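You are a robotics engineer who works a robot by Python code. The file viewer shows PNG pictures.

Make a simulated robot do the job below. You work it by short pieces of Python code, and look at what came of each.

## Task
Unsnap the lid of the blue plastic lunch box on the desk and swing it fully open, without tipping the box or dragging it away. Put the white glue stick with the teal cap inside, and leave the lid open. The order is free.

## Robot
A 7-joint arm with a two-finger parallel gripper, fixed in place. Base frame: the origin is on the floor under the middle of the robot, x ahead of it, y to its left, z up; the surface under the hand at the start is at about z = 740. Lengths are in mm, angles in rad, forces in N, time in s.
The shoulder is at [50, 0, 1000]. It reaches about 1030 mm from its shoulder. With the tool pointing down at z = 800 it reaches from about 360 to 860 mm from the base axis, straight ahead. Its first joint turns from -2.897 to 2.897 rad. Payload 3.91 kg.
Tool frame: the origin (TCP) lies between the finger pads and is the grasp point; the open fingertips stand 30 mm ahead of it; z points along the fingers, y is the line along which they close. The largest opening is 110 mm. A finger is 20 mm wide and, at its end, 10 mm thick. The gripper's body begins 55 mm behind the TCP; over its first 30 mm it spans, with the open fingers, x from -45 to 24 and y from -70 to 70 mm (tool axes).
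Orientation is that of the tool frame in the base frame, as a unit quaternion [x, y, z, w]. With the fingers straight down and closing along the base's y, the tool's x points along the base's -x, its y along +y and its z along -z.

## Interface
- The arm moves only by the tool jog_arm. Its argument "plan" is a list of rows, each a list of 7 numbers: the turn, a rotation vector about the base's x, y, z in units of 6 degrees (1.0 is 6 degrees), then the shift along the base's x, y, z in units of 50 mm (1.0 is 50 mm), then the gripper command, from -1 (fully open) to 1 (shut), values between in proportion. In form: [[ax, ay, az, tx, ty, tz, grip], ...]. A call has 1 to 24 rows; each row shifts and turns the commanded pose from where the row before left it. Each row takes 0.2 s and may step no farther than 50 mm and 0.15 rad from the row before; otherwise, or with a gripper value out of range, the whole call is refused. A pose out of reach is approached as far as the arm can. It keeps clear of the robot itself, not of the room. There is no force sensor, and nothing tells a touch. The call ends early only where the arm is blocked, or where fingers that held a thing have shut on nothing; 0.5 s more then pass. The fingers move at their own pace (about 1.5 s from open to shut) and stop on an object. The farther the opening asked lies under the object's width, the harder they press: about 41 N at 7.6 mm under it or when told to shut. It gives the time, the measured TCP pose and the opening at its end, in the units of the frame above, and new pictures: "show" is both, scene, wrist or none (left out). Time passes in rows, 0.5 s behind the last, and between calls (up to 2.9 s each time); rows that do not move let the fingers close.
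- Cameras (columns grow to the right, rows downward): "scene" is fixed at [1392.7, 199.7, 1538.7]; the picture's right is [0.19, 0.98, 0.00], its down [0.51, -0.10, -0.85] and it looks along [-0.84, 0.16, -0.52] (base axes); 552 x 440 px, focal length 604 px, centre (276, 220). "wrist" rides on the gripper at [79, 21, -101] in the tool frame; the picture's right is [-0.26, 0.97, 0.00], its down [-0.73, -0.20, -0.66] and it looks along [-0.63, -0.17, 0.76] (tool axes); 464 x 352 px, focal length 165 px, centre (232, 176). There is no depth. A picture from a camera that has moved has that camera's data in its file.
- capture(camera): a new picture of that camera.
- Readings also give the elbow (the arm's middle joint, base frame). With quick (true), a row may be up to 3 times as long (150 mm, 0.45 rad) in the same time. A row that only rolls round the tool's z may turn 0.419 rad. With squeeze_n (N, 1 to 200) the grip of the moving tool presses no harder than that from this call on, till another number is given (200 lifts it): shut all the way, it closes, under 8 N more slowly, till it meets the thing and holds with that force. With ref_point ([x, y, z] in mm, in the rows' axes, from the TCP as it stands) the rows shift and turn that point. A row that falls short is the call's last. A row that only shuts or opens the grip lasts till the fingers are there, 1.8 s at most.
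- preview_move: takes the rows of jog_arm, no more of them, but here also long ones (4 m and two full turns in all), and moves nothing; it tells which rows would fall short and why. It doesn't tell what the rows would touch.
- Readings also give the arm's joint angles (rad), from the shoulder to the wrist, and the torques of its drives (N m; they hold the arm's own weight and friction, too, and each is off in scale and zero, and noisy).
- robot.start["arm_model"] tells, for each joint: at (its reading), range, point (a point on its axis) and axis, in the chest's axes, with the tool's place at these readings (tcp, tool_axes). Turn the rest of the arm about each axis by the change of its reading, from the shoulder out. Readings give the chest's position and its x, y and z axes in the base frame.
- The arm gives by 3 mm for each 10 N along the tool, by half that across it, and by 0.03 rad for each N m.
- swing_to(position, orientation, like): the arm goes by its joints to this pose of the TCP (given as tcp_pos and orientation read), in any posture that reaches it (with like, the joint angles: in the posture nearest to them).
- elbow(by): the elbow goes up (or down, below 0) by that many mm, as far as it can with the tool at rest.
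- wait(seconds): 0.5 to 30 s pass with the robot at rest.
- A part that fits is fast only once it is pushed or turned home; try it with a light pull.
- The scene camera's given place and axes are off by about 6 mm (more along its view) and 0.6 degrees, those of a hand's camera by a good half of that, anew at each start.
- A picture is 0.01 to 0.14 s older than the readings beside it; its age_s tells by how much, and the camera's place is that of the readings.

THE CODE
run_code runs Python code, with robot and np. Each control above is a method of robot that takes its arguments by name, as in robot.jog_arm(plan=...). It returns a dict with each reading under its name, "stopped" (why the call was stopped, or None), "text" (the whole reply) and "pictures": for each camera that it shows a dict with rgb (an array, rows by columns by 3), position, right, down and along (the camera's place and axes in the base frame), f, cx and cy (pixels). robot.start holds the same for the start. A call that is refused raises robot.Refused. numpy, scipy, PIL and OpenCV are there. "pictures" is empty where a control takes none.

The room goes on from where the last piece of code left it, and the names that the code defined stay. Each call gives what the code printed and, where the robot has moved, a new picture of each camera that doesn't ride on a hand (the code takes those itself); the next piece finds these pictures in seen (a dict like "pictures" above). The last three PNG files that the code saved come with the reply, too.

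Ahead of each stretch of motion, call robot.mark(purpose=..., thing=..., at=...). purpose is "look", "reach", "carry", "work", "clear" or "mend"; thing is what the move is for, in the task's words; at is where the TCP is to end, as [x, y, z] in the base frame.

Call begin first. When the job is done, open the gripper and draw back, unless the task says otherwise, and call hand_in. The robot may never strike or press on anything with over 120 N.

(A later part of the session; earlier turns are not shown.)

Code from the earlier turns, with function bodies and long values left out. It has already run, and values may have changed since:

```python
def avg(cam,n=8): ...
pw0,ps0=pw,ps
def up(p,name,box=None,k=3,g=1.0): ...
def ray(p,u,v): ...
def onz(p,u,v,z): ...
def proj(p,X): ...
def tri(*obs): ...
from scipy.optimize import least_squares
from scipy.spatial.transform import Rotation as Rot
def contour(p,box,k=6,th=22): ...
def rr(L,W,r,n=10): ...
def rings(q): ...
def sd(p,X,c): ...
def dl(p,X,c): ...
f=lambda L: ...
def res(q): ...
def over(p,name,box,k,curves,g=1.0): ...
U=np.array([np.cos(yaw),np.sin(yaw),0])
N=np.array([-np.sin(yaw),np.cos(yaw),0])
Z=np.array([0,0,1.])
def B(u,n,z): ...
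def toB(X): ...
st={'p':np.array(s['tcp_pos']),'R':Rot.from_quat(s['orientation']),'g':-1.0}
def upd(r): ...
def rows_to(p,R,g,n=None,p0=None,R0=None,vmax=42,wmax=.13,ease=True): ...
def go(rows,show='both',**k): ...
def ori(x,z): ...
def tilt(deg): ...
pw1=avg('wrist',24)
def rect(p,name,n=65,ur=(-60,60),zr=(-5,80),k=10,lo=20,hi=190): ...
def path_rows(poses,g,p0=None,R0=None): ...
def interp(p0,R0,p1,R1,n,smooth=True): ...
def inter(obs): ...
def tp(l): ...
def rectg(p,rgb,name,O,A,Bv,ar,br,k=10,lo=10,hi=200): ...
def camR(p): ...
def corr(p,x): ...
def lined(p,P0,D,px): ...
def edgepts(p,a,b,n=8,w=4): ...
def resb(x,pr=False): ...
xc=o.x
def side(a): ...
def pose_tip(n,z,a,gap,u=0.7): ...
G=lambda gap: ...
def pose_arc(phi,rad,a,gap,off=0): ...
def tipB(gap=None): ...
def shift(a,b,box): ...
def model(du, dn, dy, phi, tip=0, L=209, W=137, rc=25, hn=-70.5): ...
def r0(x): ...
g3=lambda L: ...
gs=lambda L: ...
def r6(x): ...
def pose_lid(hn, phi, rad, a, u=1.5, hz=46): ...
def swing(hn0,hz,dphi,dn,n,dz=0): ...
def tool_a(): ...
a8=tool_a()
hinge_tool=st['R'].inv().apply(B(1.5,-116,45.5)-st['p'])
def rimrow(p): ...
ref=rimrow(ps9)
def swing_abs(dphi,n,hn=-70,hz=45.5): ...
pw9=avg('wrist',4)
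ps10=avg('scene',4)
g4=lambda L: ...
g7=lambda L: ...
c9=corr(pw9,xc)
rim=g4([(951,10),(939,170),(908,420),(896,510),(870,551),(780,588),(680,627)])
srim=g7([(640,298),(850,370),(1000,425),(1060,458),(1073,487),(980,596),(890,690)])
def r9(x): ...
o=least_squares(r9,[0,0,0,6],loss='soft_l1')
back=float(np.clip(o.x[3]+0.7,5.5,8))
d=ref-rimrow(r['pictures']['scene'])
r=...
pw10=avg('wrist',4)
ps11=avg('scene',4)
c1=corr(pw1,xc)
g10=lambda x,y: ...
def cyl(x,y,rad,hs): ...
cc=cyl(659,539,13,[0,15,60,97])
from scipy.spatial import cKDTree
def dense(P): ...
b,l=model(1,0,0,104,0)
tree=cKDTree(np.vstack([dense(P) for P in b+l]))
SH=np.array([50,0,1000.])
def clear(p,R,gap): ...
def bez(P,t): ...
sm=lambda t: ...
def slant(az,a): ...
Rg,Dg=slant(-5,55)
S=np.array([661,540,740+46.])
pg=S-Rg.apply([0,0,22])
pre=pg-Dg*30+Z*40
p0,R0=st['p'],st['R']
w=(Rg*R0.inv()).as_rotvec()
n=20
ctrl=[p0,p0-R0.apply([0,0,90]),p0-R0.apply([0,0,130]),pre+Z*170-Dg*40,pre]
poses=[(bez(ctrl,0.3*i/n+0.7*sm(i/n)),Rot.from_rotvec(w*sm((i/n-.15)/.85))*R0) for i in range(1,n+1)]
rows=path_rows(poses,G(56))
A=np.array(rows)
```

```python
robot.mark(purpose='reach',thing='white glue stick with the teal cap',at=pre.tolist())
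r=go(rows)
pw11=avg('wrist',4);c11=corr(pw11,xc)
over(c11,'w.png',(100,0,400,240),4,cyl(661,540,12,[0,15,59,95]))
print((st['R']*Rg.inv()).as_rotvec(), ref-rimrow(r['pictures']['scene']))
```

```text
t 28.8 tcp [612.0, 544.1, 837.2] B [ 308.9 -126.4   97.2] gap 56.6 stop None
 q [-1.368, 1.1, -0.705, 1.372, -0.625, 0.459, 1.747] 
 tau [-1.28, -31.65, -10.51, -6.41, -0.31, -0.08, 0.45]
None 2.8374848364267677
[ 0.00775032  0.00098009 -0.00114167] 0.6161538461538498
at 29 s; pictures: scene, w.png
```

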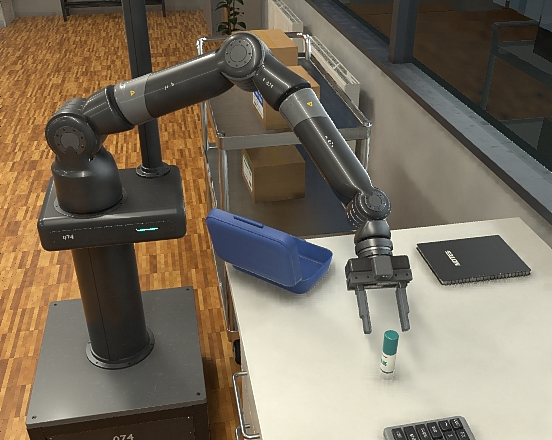

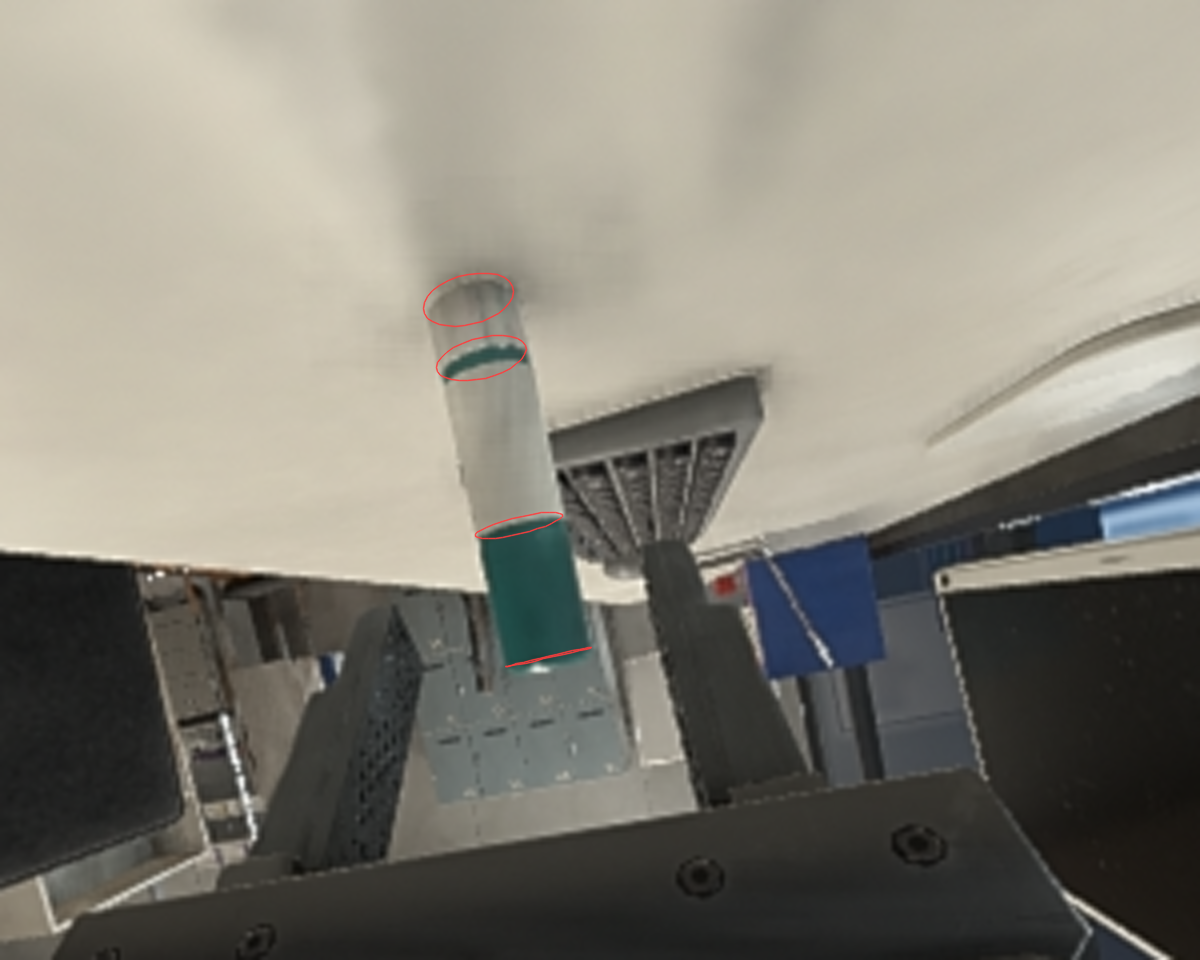

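```python
S=np.array([661.5,540.4,740+47.]);pg=S-Rg.apply([0,0,22])
poses=interp(st['p'],st['R'],pg,Rg,6)+[(pg,Rg)]
robot.mark(purpose='reach',thing='white glue stick with the teal cap',at=pg.tolist())
r=go(path_rows(poses,[G(56)]*3+[G(44)]*3+[1]),squeeze_n=16)
print(r['elbow'])
pw12=avg('wrist',4);c12=corr(pw12,xc);ps12=r['pictures']['scene']
over(c12,'w.png',(130,40,330,240),5,cyl(661.5,540.4,12,[0,15,59,95]))
up(ps12,'s.png',(320,230,440,400),6)
```

```text
t 31.6 tcp [645.1, 542.0, 800.4] B [ 330.8 -151.4   60.4] gap 23.6 stop None
 q [-1.3, 1.194, -0.691, 1.274, -0.614, 0.445, 1.742] 
 tau [-1.29, -31.51, -10.29, -5.98, -0.27, -0.2, 0.53]
[183.4, 380.1, 1126.5]
None 2.926648171870434
at 32 s; pictures: scene, w.png, s.png
```

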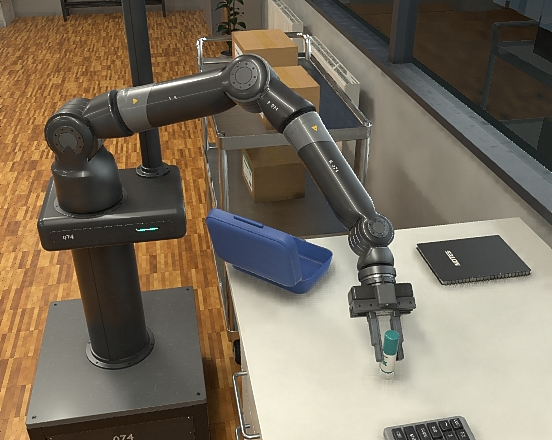

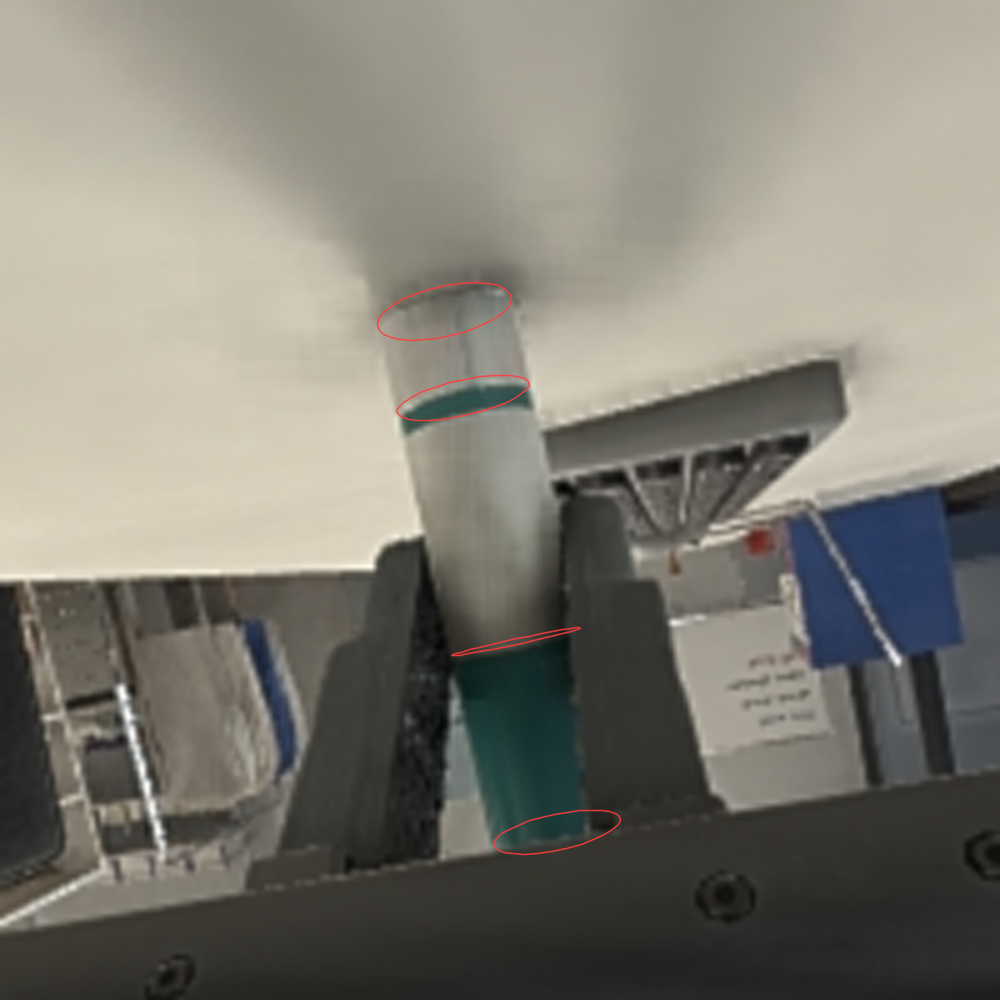

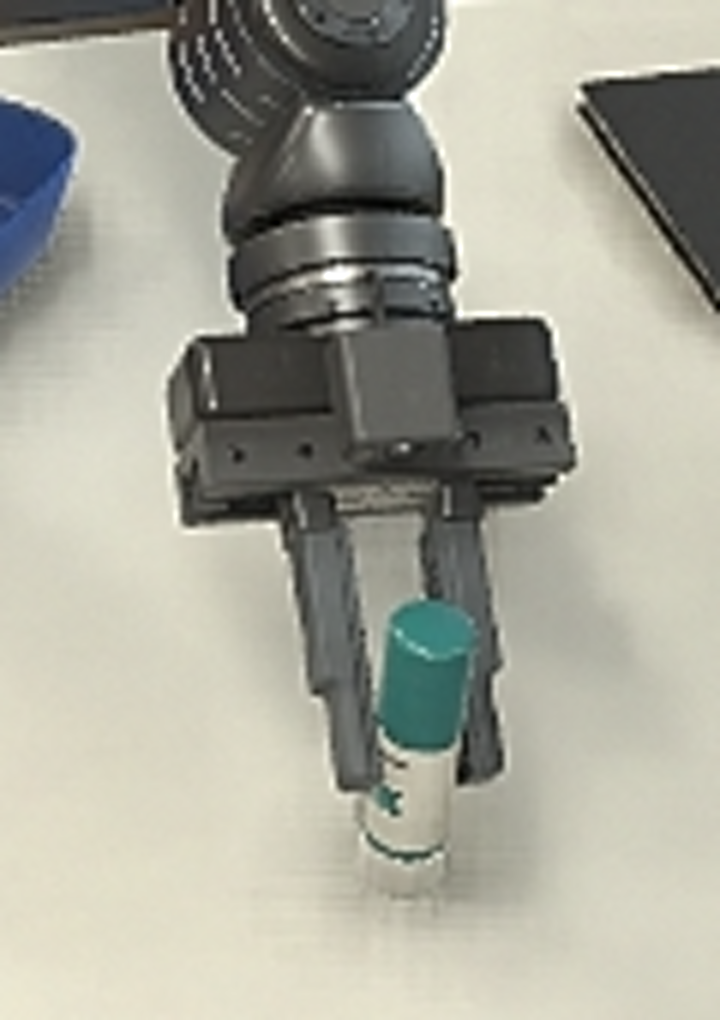

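```python
S_t=st['R'].inv().apply(S-st['p']);ax_t=st['R'].inv().apply(Z);print(S_t,ax_t)
Rp=Rot.align_vectors([U,N],[ax_t,[0,1,0]],weights=[100,1])[0]
pp=B(-5,12,55)-Rp.apply(S_t)
p0,R0=st['p'],st['R'];w=(Rp*R0.inv()).as_rotvec()
n=22
ctrl=[p0,p0+Z*110,pp+Z*120+U*70+N*60,pp+Z*70+U*10,pp]
mix=lambda t,k:(1-k)*np.clip(t,0,1)+k*sm(t)
poses=[(bez(ctrl,mix(i/n,.7)),Rot.from_rotvec(w*mix((i/n-.07)/.85,.7))*R0) for i in range(1,n+1)]
mn=999
for p,R in poses:
    ends=[p+R.apply(S_t+ax_t*k) for k in(-47,48)];c=clear(p,R,24);mn=min(mn,c[0],c[1]-5,c[2]-30,c[3]-60)
    print(toB(p),c,toB(ends[0]))
rows=path_rows(poses,1);A=np.array(rows);print(np.linalg.norm(A[:,:3],axis=1).max()*6,np.linalg.norm(A[:,3:6],axis=1).max()*50,mn)
t=robot.preview_move(plan=rows)['text'];print(t)
if mn>15 and 'every row' in t:
    robot.mark(purpose='carry',thing='white glue stick with the teal cap',at=(pp-Z*39).tolist())
    r=go(rows)
    pw13=avg('wrist',4);c13=corr(pw13,xc)
    def stick_now():
        t=np.linspace(0,2*np.pi,30);e1=np.array([0,1,0.]);e2=np.cross(ax_t,e1)
        return [st['p']+st['R'].apply(S_t+ax_t*(h-47)+12*(np.outer(np.cos(t),e1)+np.outer(np.sin(t),e2))) for h in(0,15,59,95)]
    over(c13,'w.png',(60,0,400,260),4,stick_now()+b)
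    print(toB(st['p']+st['R'].apply(S_t)),st['R'].apply(ax_t))
```

```text
[ 1.61609609 -0.10567451 21.17680491] [-0.82157471 -0.00375379 -0.5700885 ]
[ 330.3 -151.    68.1] [201, 101, 159, 112] [ 340.7 -163.8    7.7]
[ 328.  -149.    78.6] [197, 98, 158, 119] [ 337.8 -161.4   18. ]
[ 322.7 -144.5   90.9] [191, 94, 154, 129] [ 330.2 -155.5   29.8]
[ 313.2 -136.5  104.2] [180, 87, 147, 142] [ 317.7 -145.8   42.5]
[ 298.8 -124.8  117.5] [165, 81, 138, 157] [ 299.4 -132.1   55.3]
[ 279.5 -109.5  129.9] [145, 79, 131, 172] [ 275.4 -114.6   67.6]
[255.6 -91.5 140.7] [121, 71, 128, 186] [246.3 -94.3  78.8]
[228.1 -71.8 149.2] [98, 57, 133, 199] [213.1 -72.5  88.4]
[198.3 -51.8 155. ] [79, 50, 144, 211] [177.3 -50.5  96.1]
[167.8 -33.  158. ] [59, 54, 158, 220] [140.6 -30.1 101.6]
[137.9 -16.5 158. ] [53, 62, 171, 225] [104.8 -12.3 105. ]
[110.   -3.1 155.2] [58, 61, 178, 226] [ 71.4   1.8 106.2]
[ 85.3   6.7 149.9] [69, 56, 182, 222] [ 41.6  11.9 105.3]
[ 64.2  13.  142.4] [70, 49, 181, 213] [ 16.1  17.9 102.6]
[ 47.2  16.1 133.3] [63, 46, 176, 202] [-4.6 20.6 98.4]
[ 34.1  17.  123.1] [54, 46, 169, 188] [-20.7  20.6  92.9]
[ 24.5  16.3 112.4] [46, 44, 161, 174] [-32.5  18.9  86.6]
[ 17.8  15.  101.9] [40, 42, 153, 161] [-40.8  16.6  79.9]
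[13.4 13.7 92.1] [36, 38, 147, 150] [-46.2  14.4  73.1]
[10.8 12.7 83.4] [34, 34, 142, 143] [-49.5  12.7  66.6]
[ 9.2 12.3 76.4] [34, 33, 139, 138] [-51.2  12.1  60. ]
[ 8.4 12.2 71.5] [34, 32, 139, 135] [-52.  12.  55.]
7.231317451136326 36.321306368367395 27
every row is in reach
t 36.3 tcp [301.8, 428.2, 811.3] B [ 8.1 12.  71.3] gap 23.5 stop None
 q [-0.824, 0.81, 0.236, 1.663, -0.031, 1.278, 0.267] 
 tau [-1.15, -28.73, -0.79, -6.04, 0.29, 0.49, 0.54]
None 2.004331304189571
[-5.3 11.8 54.8] [ 0.70474668  0.70945713 -0.00164592]
at 36 s; pictures: scene, w.png
```

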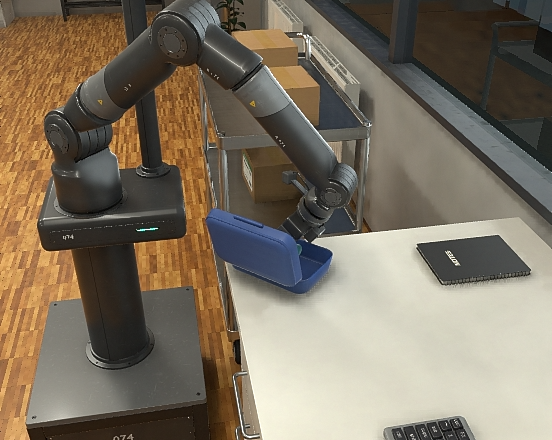

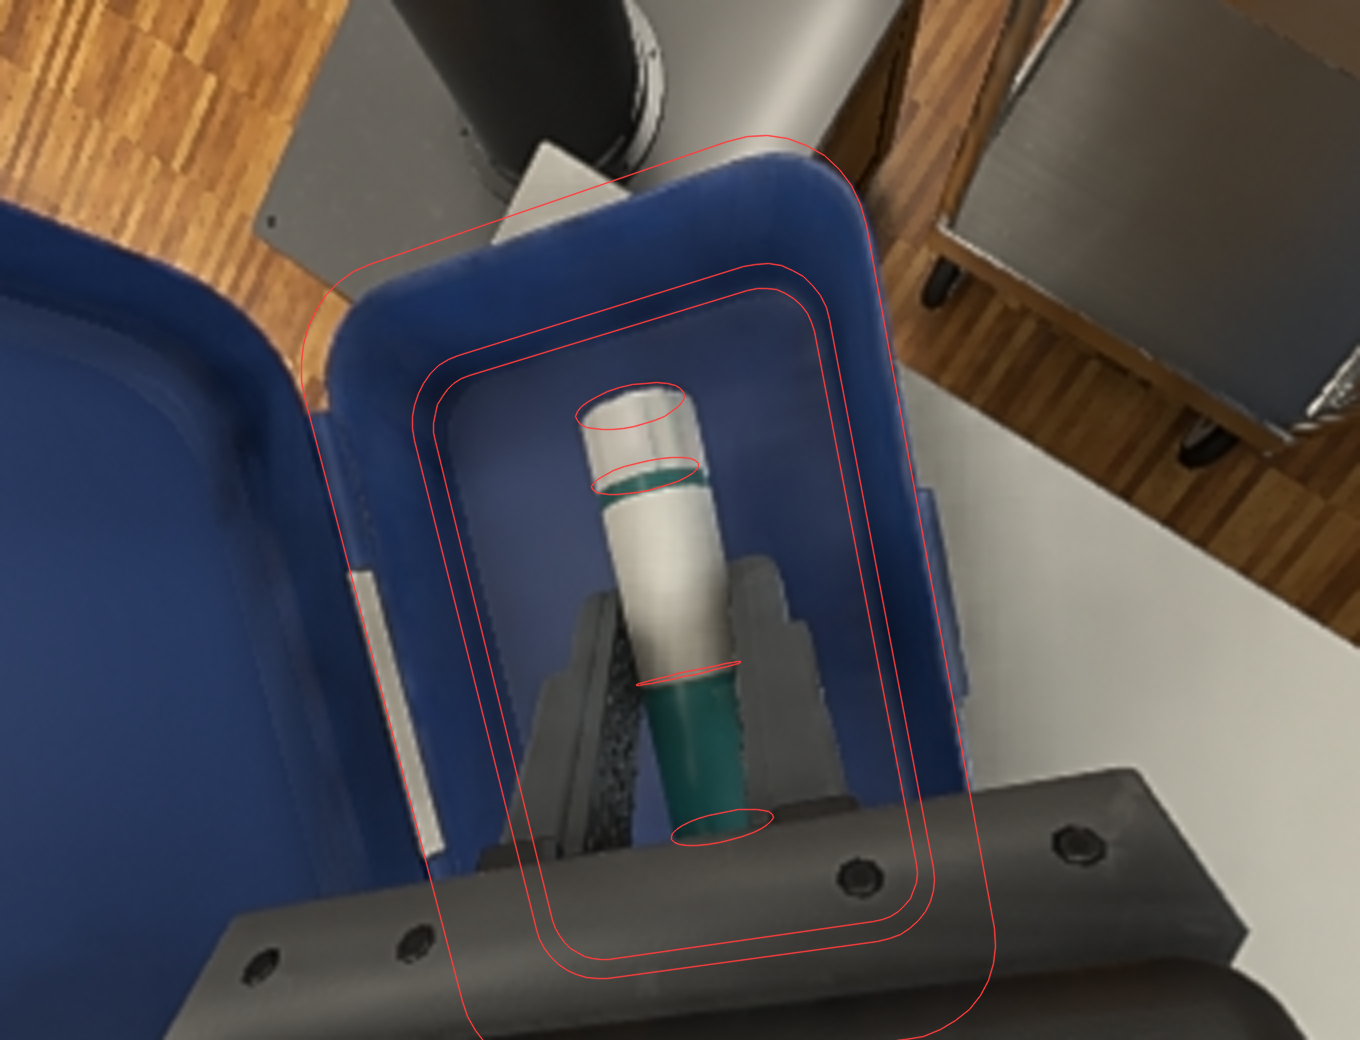

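```python
p1=B(6,10,33.5);print(clear(p1,Rp,44))
robot.mark(purpose='carry',thing='white glue stick with the teal cap',at=p1.tolist())
r=go(path_rows(interp(st['p'],st['R'],p1,Rp,6),1))
if r['stopped'] is None:
    robot.mark(purpose='clear',thing='white glue stick with the teal cap',at=p1.tolist())
    r=go([[0,0,0,0,0,0,G(46)]])
pw14=avg('wrist',4);over(corr(pw14,xc),'w.png',(60,0,400,260),4,stick_now()+b)
```

```text
[18, 10, 121, 118]
t 37.8 tcp [299.6, 426.8, 774.4] B [ 5.6 12.6 34.4] gap 23.5 stop None
 q [-0.827, 0.871, 0.227, 1.663, -0.042, 1.218, 0.264] 
 tau [-1.08, -27.38, -0.96, -6.26, 0.4, -0.01, 0.43]
t 38.7 tcp [299.9, 426.9, 774.4] B [ 5.8 12.4 34.4] gap 45.4 stop None
 q [-0.827, 0.873, 0.227, 1.662, -0.042, 1.218, 0.264] 
 tau [-1.39, -28.1, -0.08, -5.48, 0.48, 0.21, 0.46]
None 1.1896923007276499
at 39 s; pictures: scene, w.png
```

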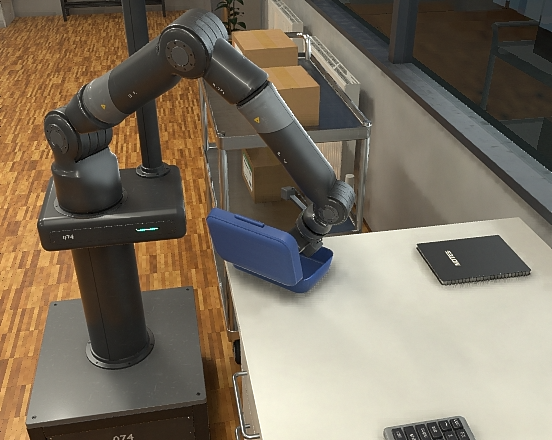

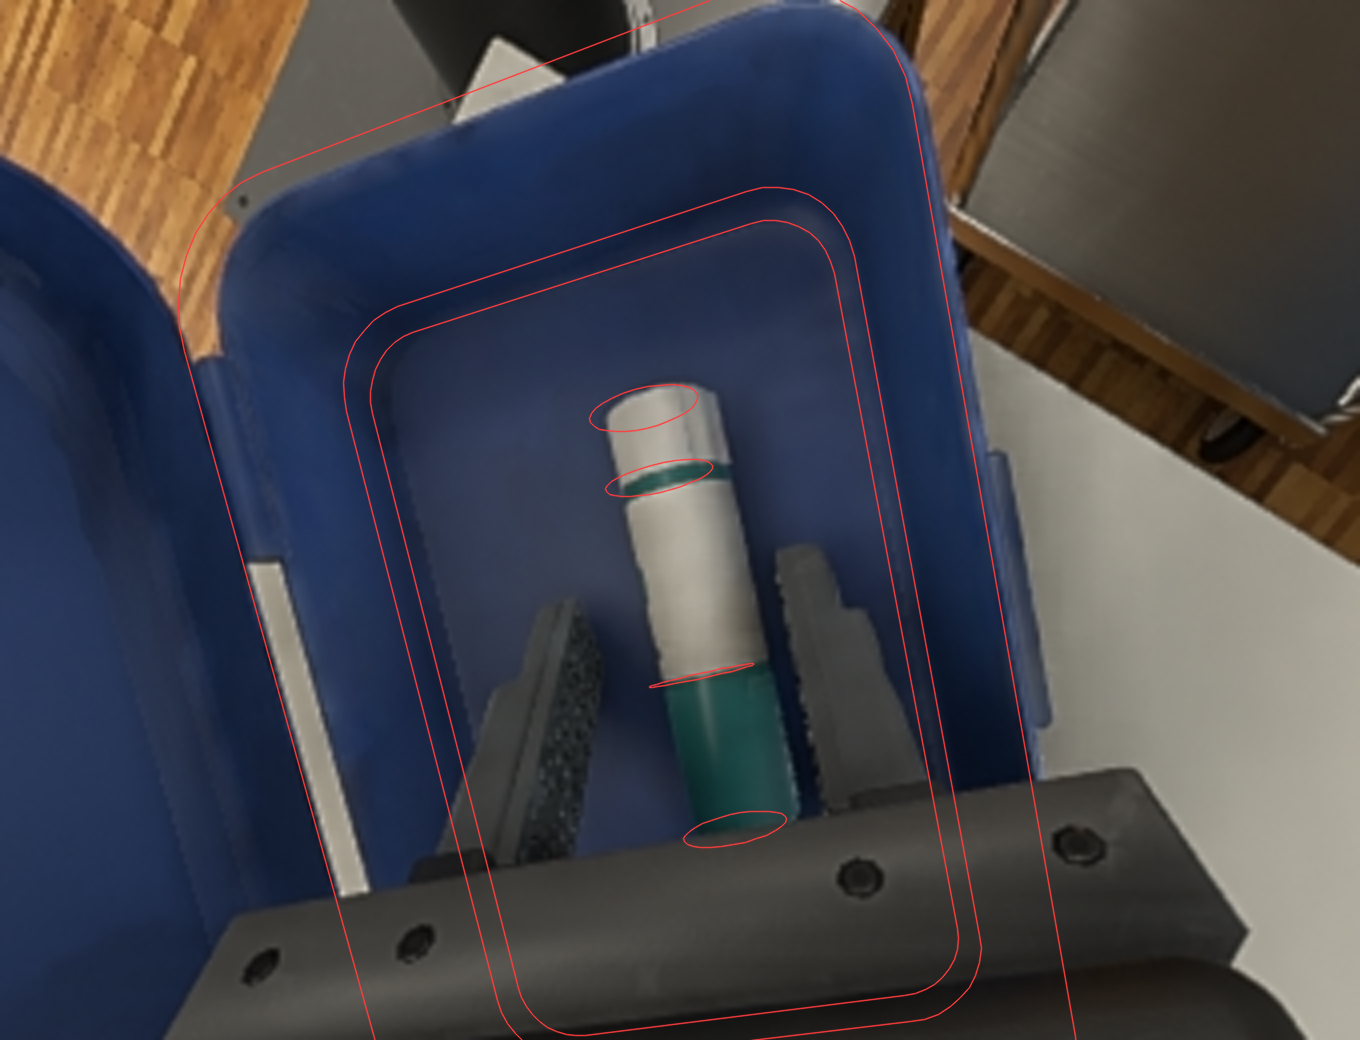

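```python
p1=st['p']+Z*190+U*90+N*15
poses=interp(st['p'],st['R'],p1,st['R'],10)
robot.mark(purpose='clear',thing='lunch box',at=p1.tolist())
r=go(path_rows(poses,[G(46)]*4+[-1]*6))
pw15=avg('wrist',4);ps15=avg('scene',4)
up(pw15,'w.png',k=3);over(ps15,'s.png',(180,180,340,320),7,b+l[:1]);print(ref-rimrow(ps15))
```

```text
t 41.2 tcp [354.8, 501.3, 964.3] B [ 97.3  25.9 224.3] gap 109.7 stop None
 q [-0.841, 0.791, 0.253, 1.243, -0.014, 1.71, 0.283] 
 tau [-0.85, -29.65, -0.89, -8.22, 0.34, 0.57, 0.46]
None 2.25114133955068
None 0.6724070688760463
1.315576923076918
at 41 s; pictures: scene, w.png, s.png
```

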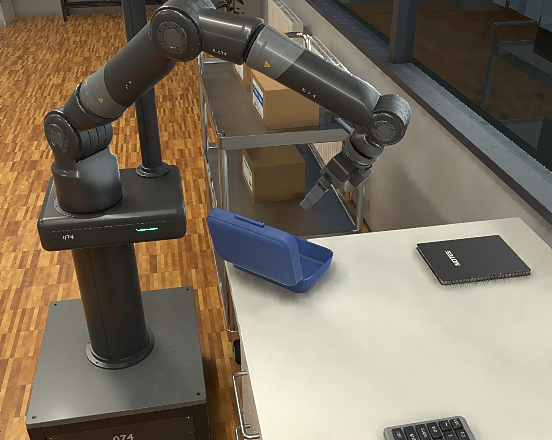

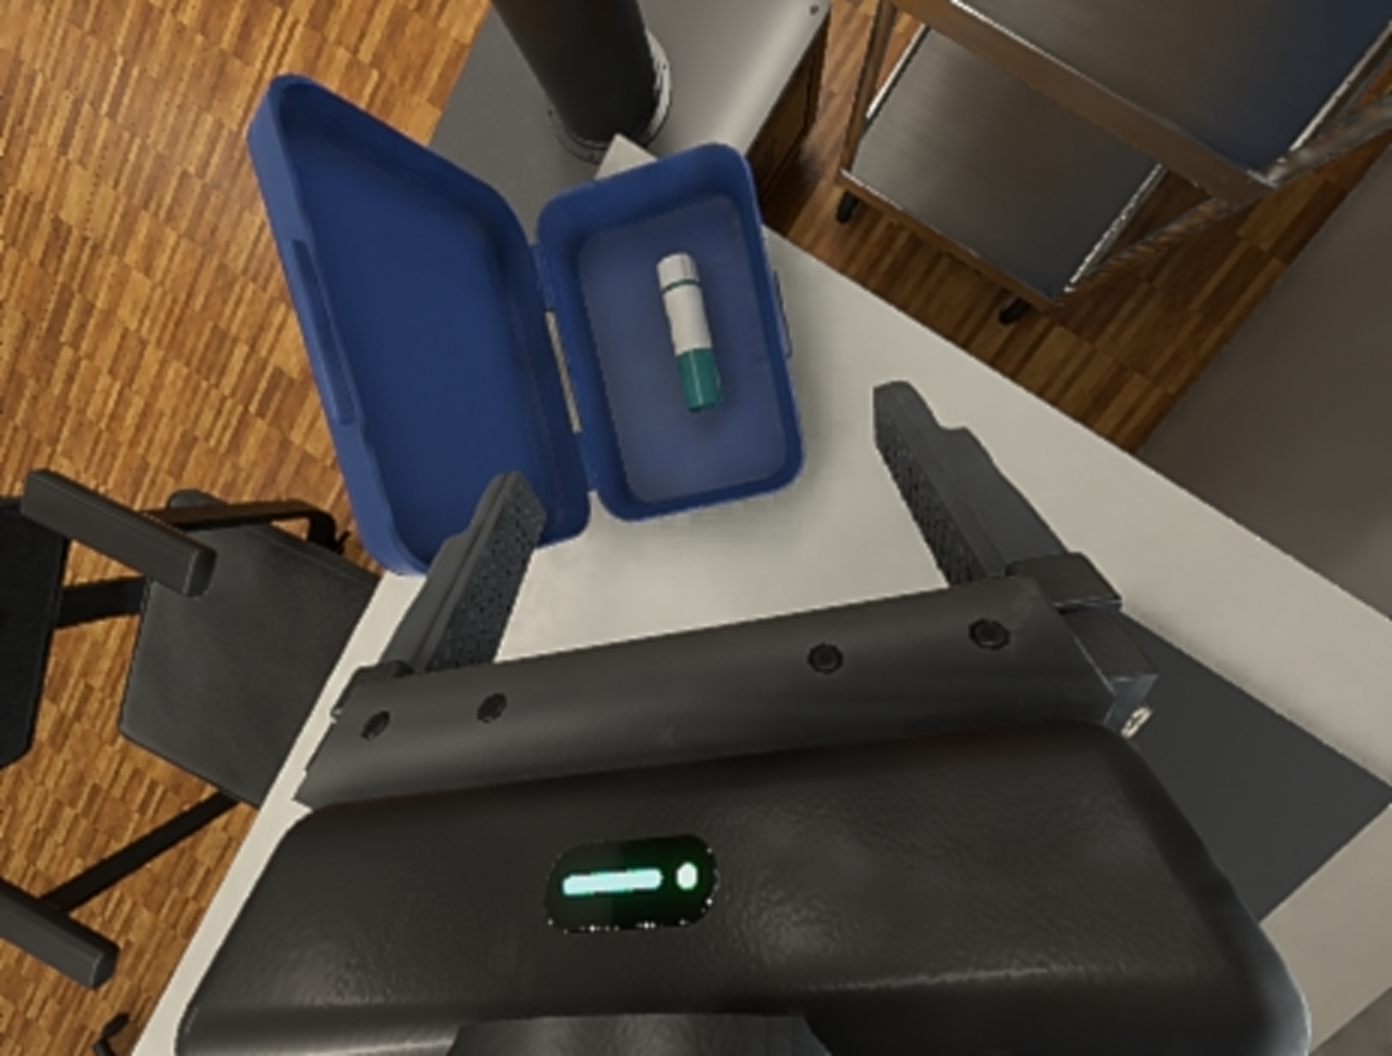

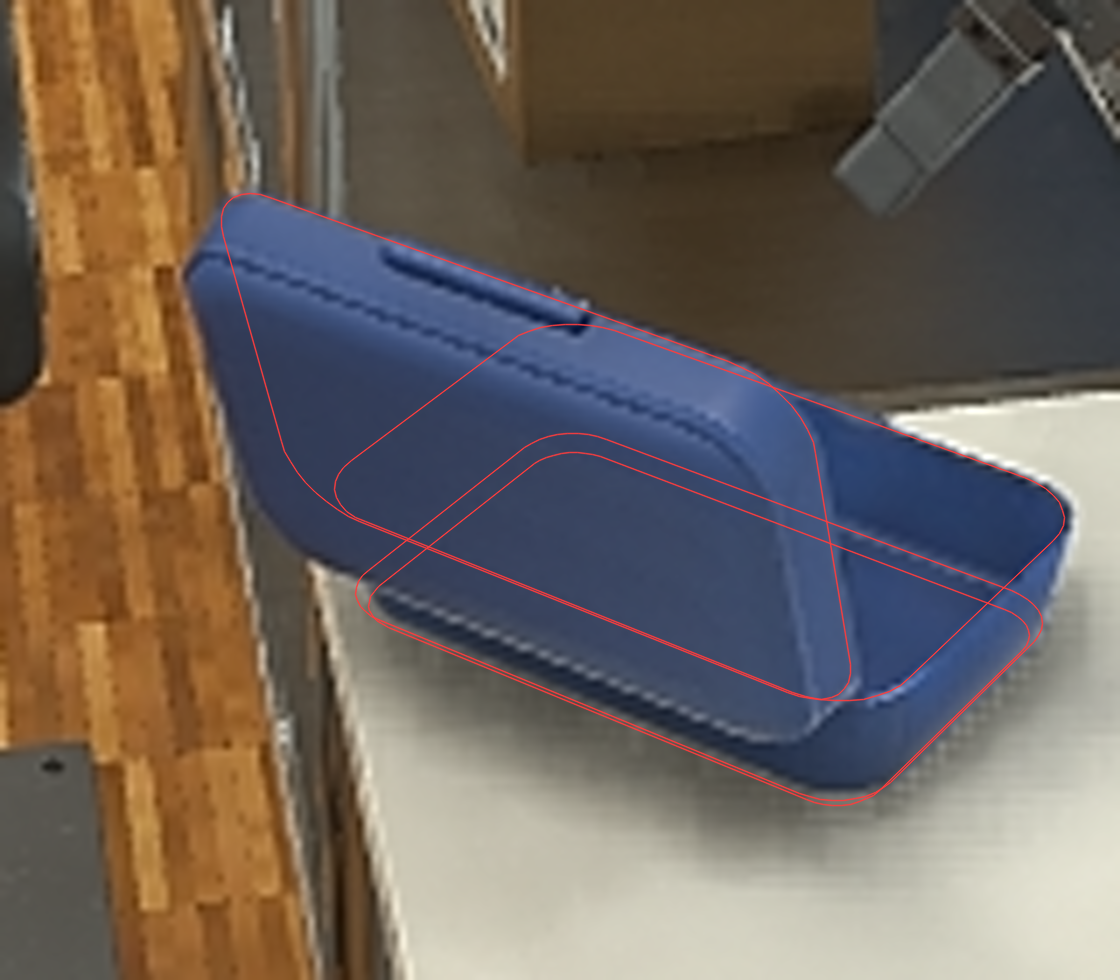

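Request:
hand_in()

```text
Handed in.
```

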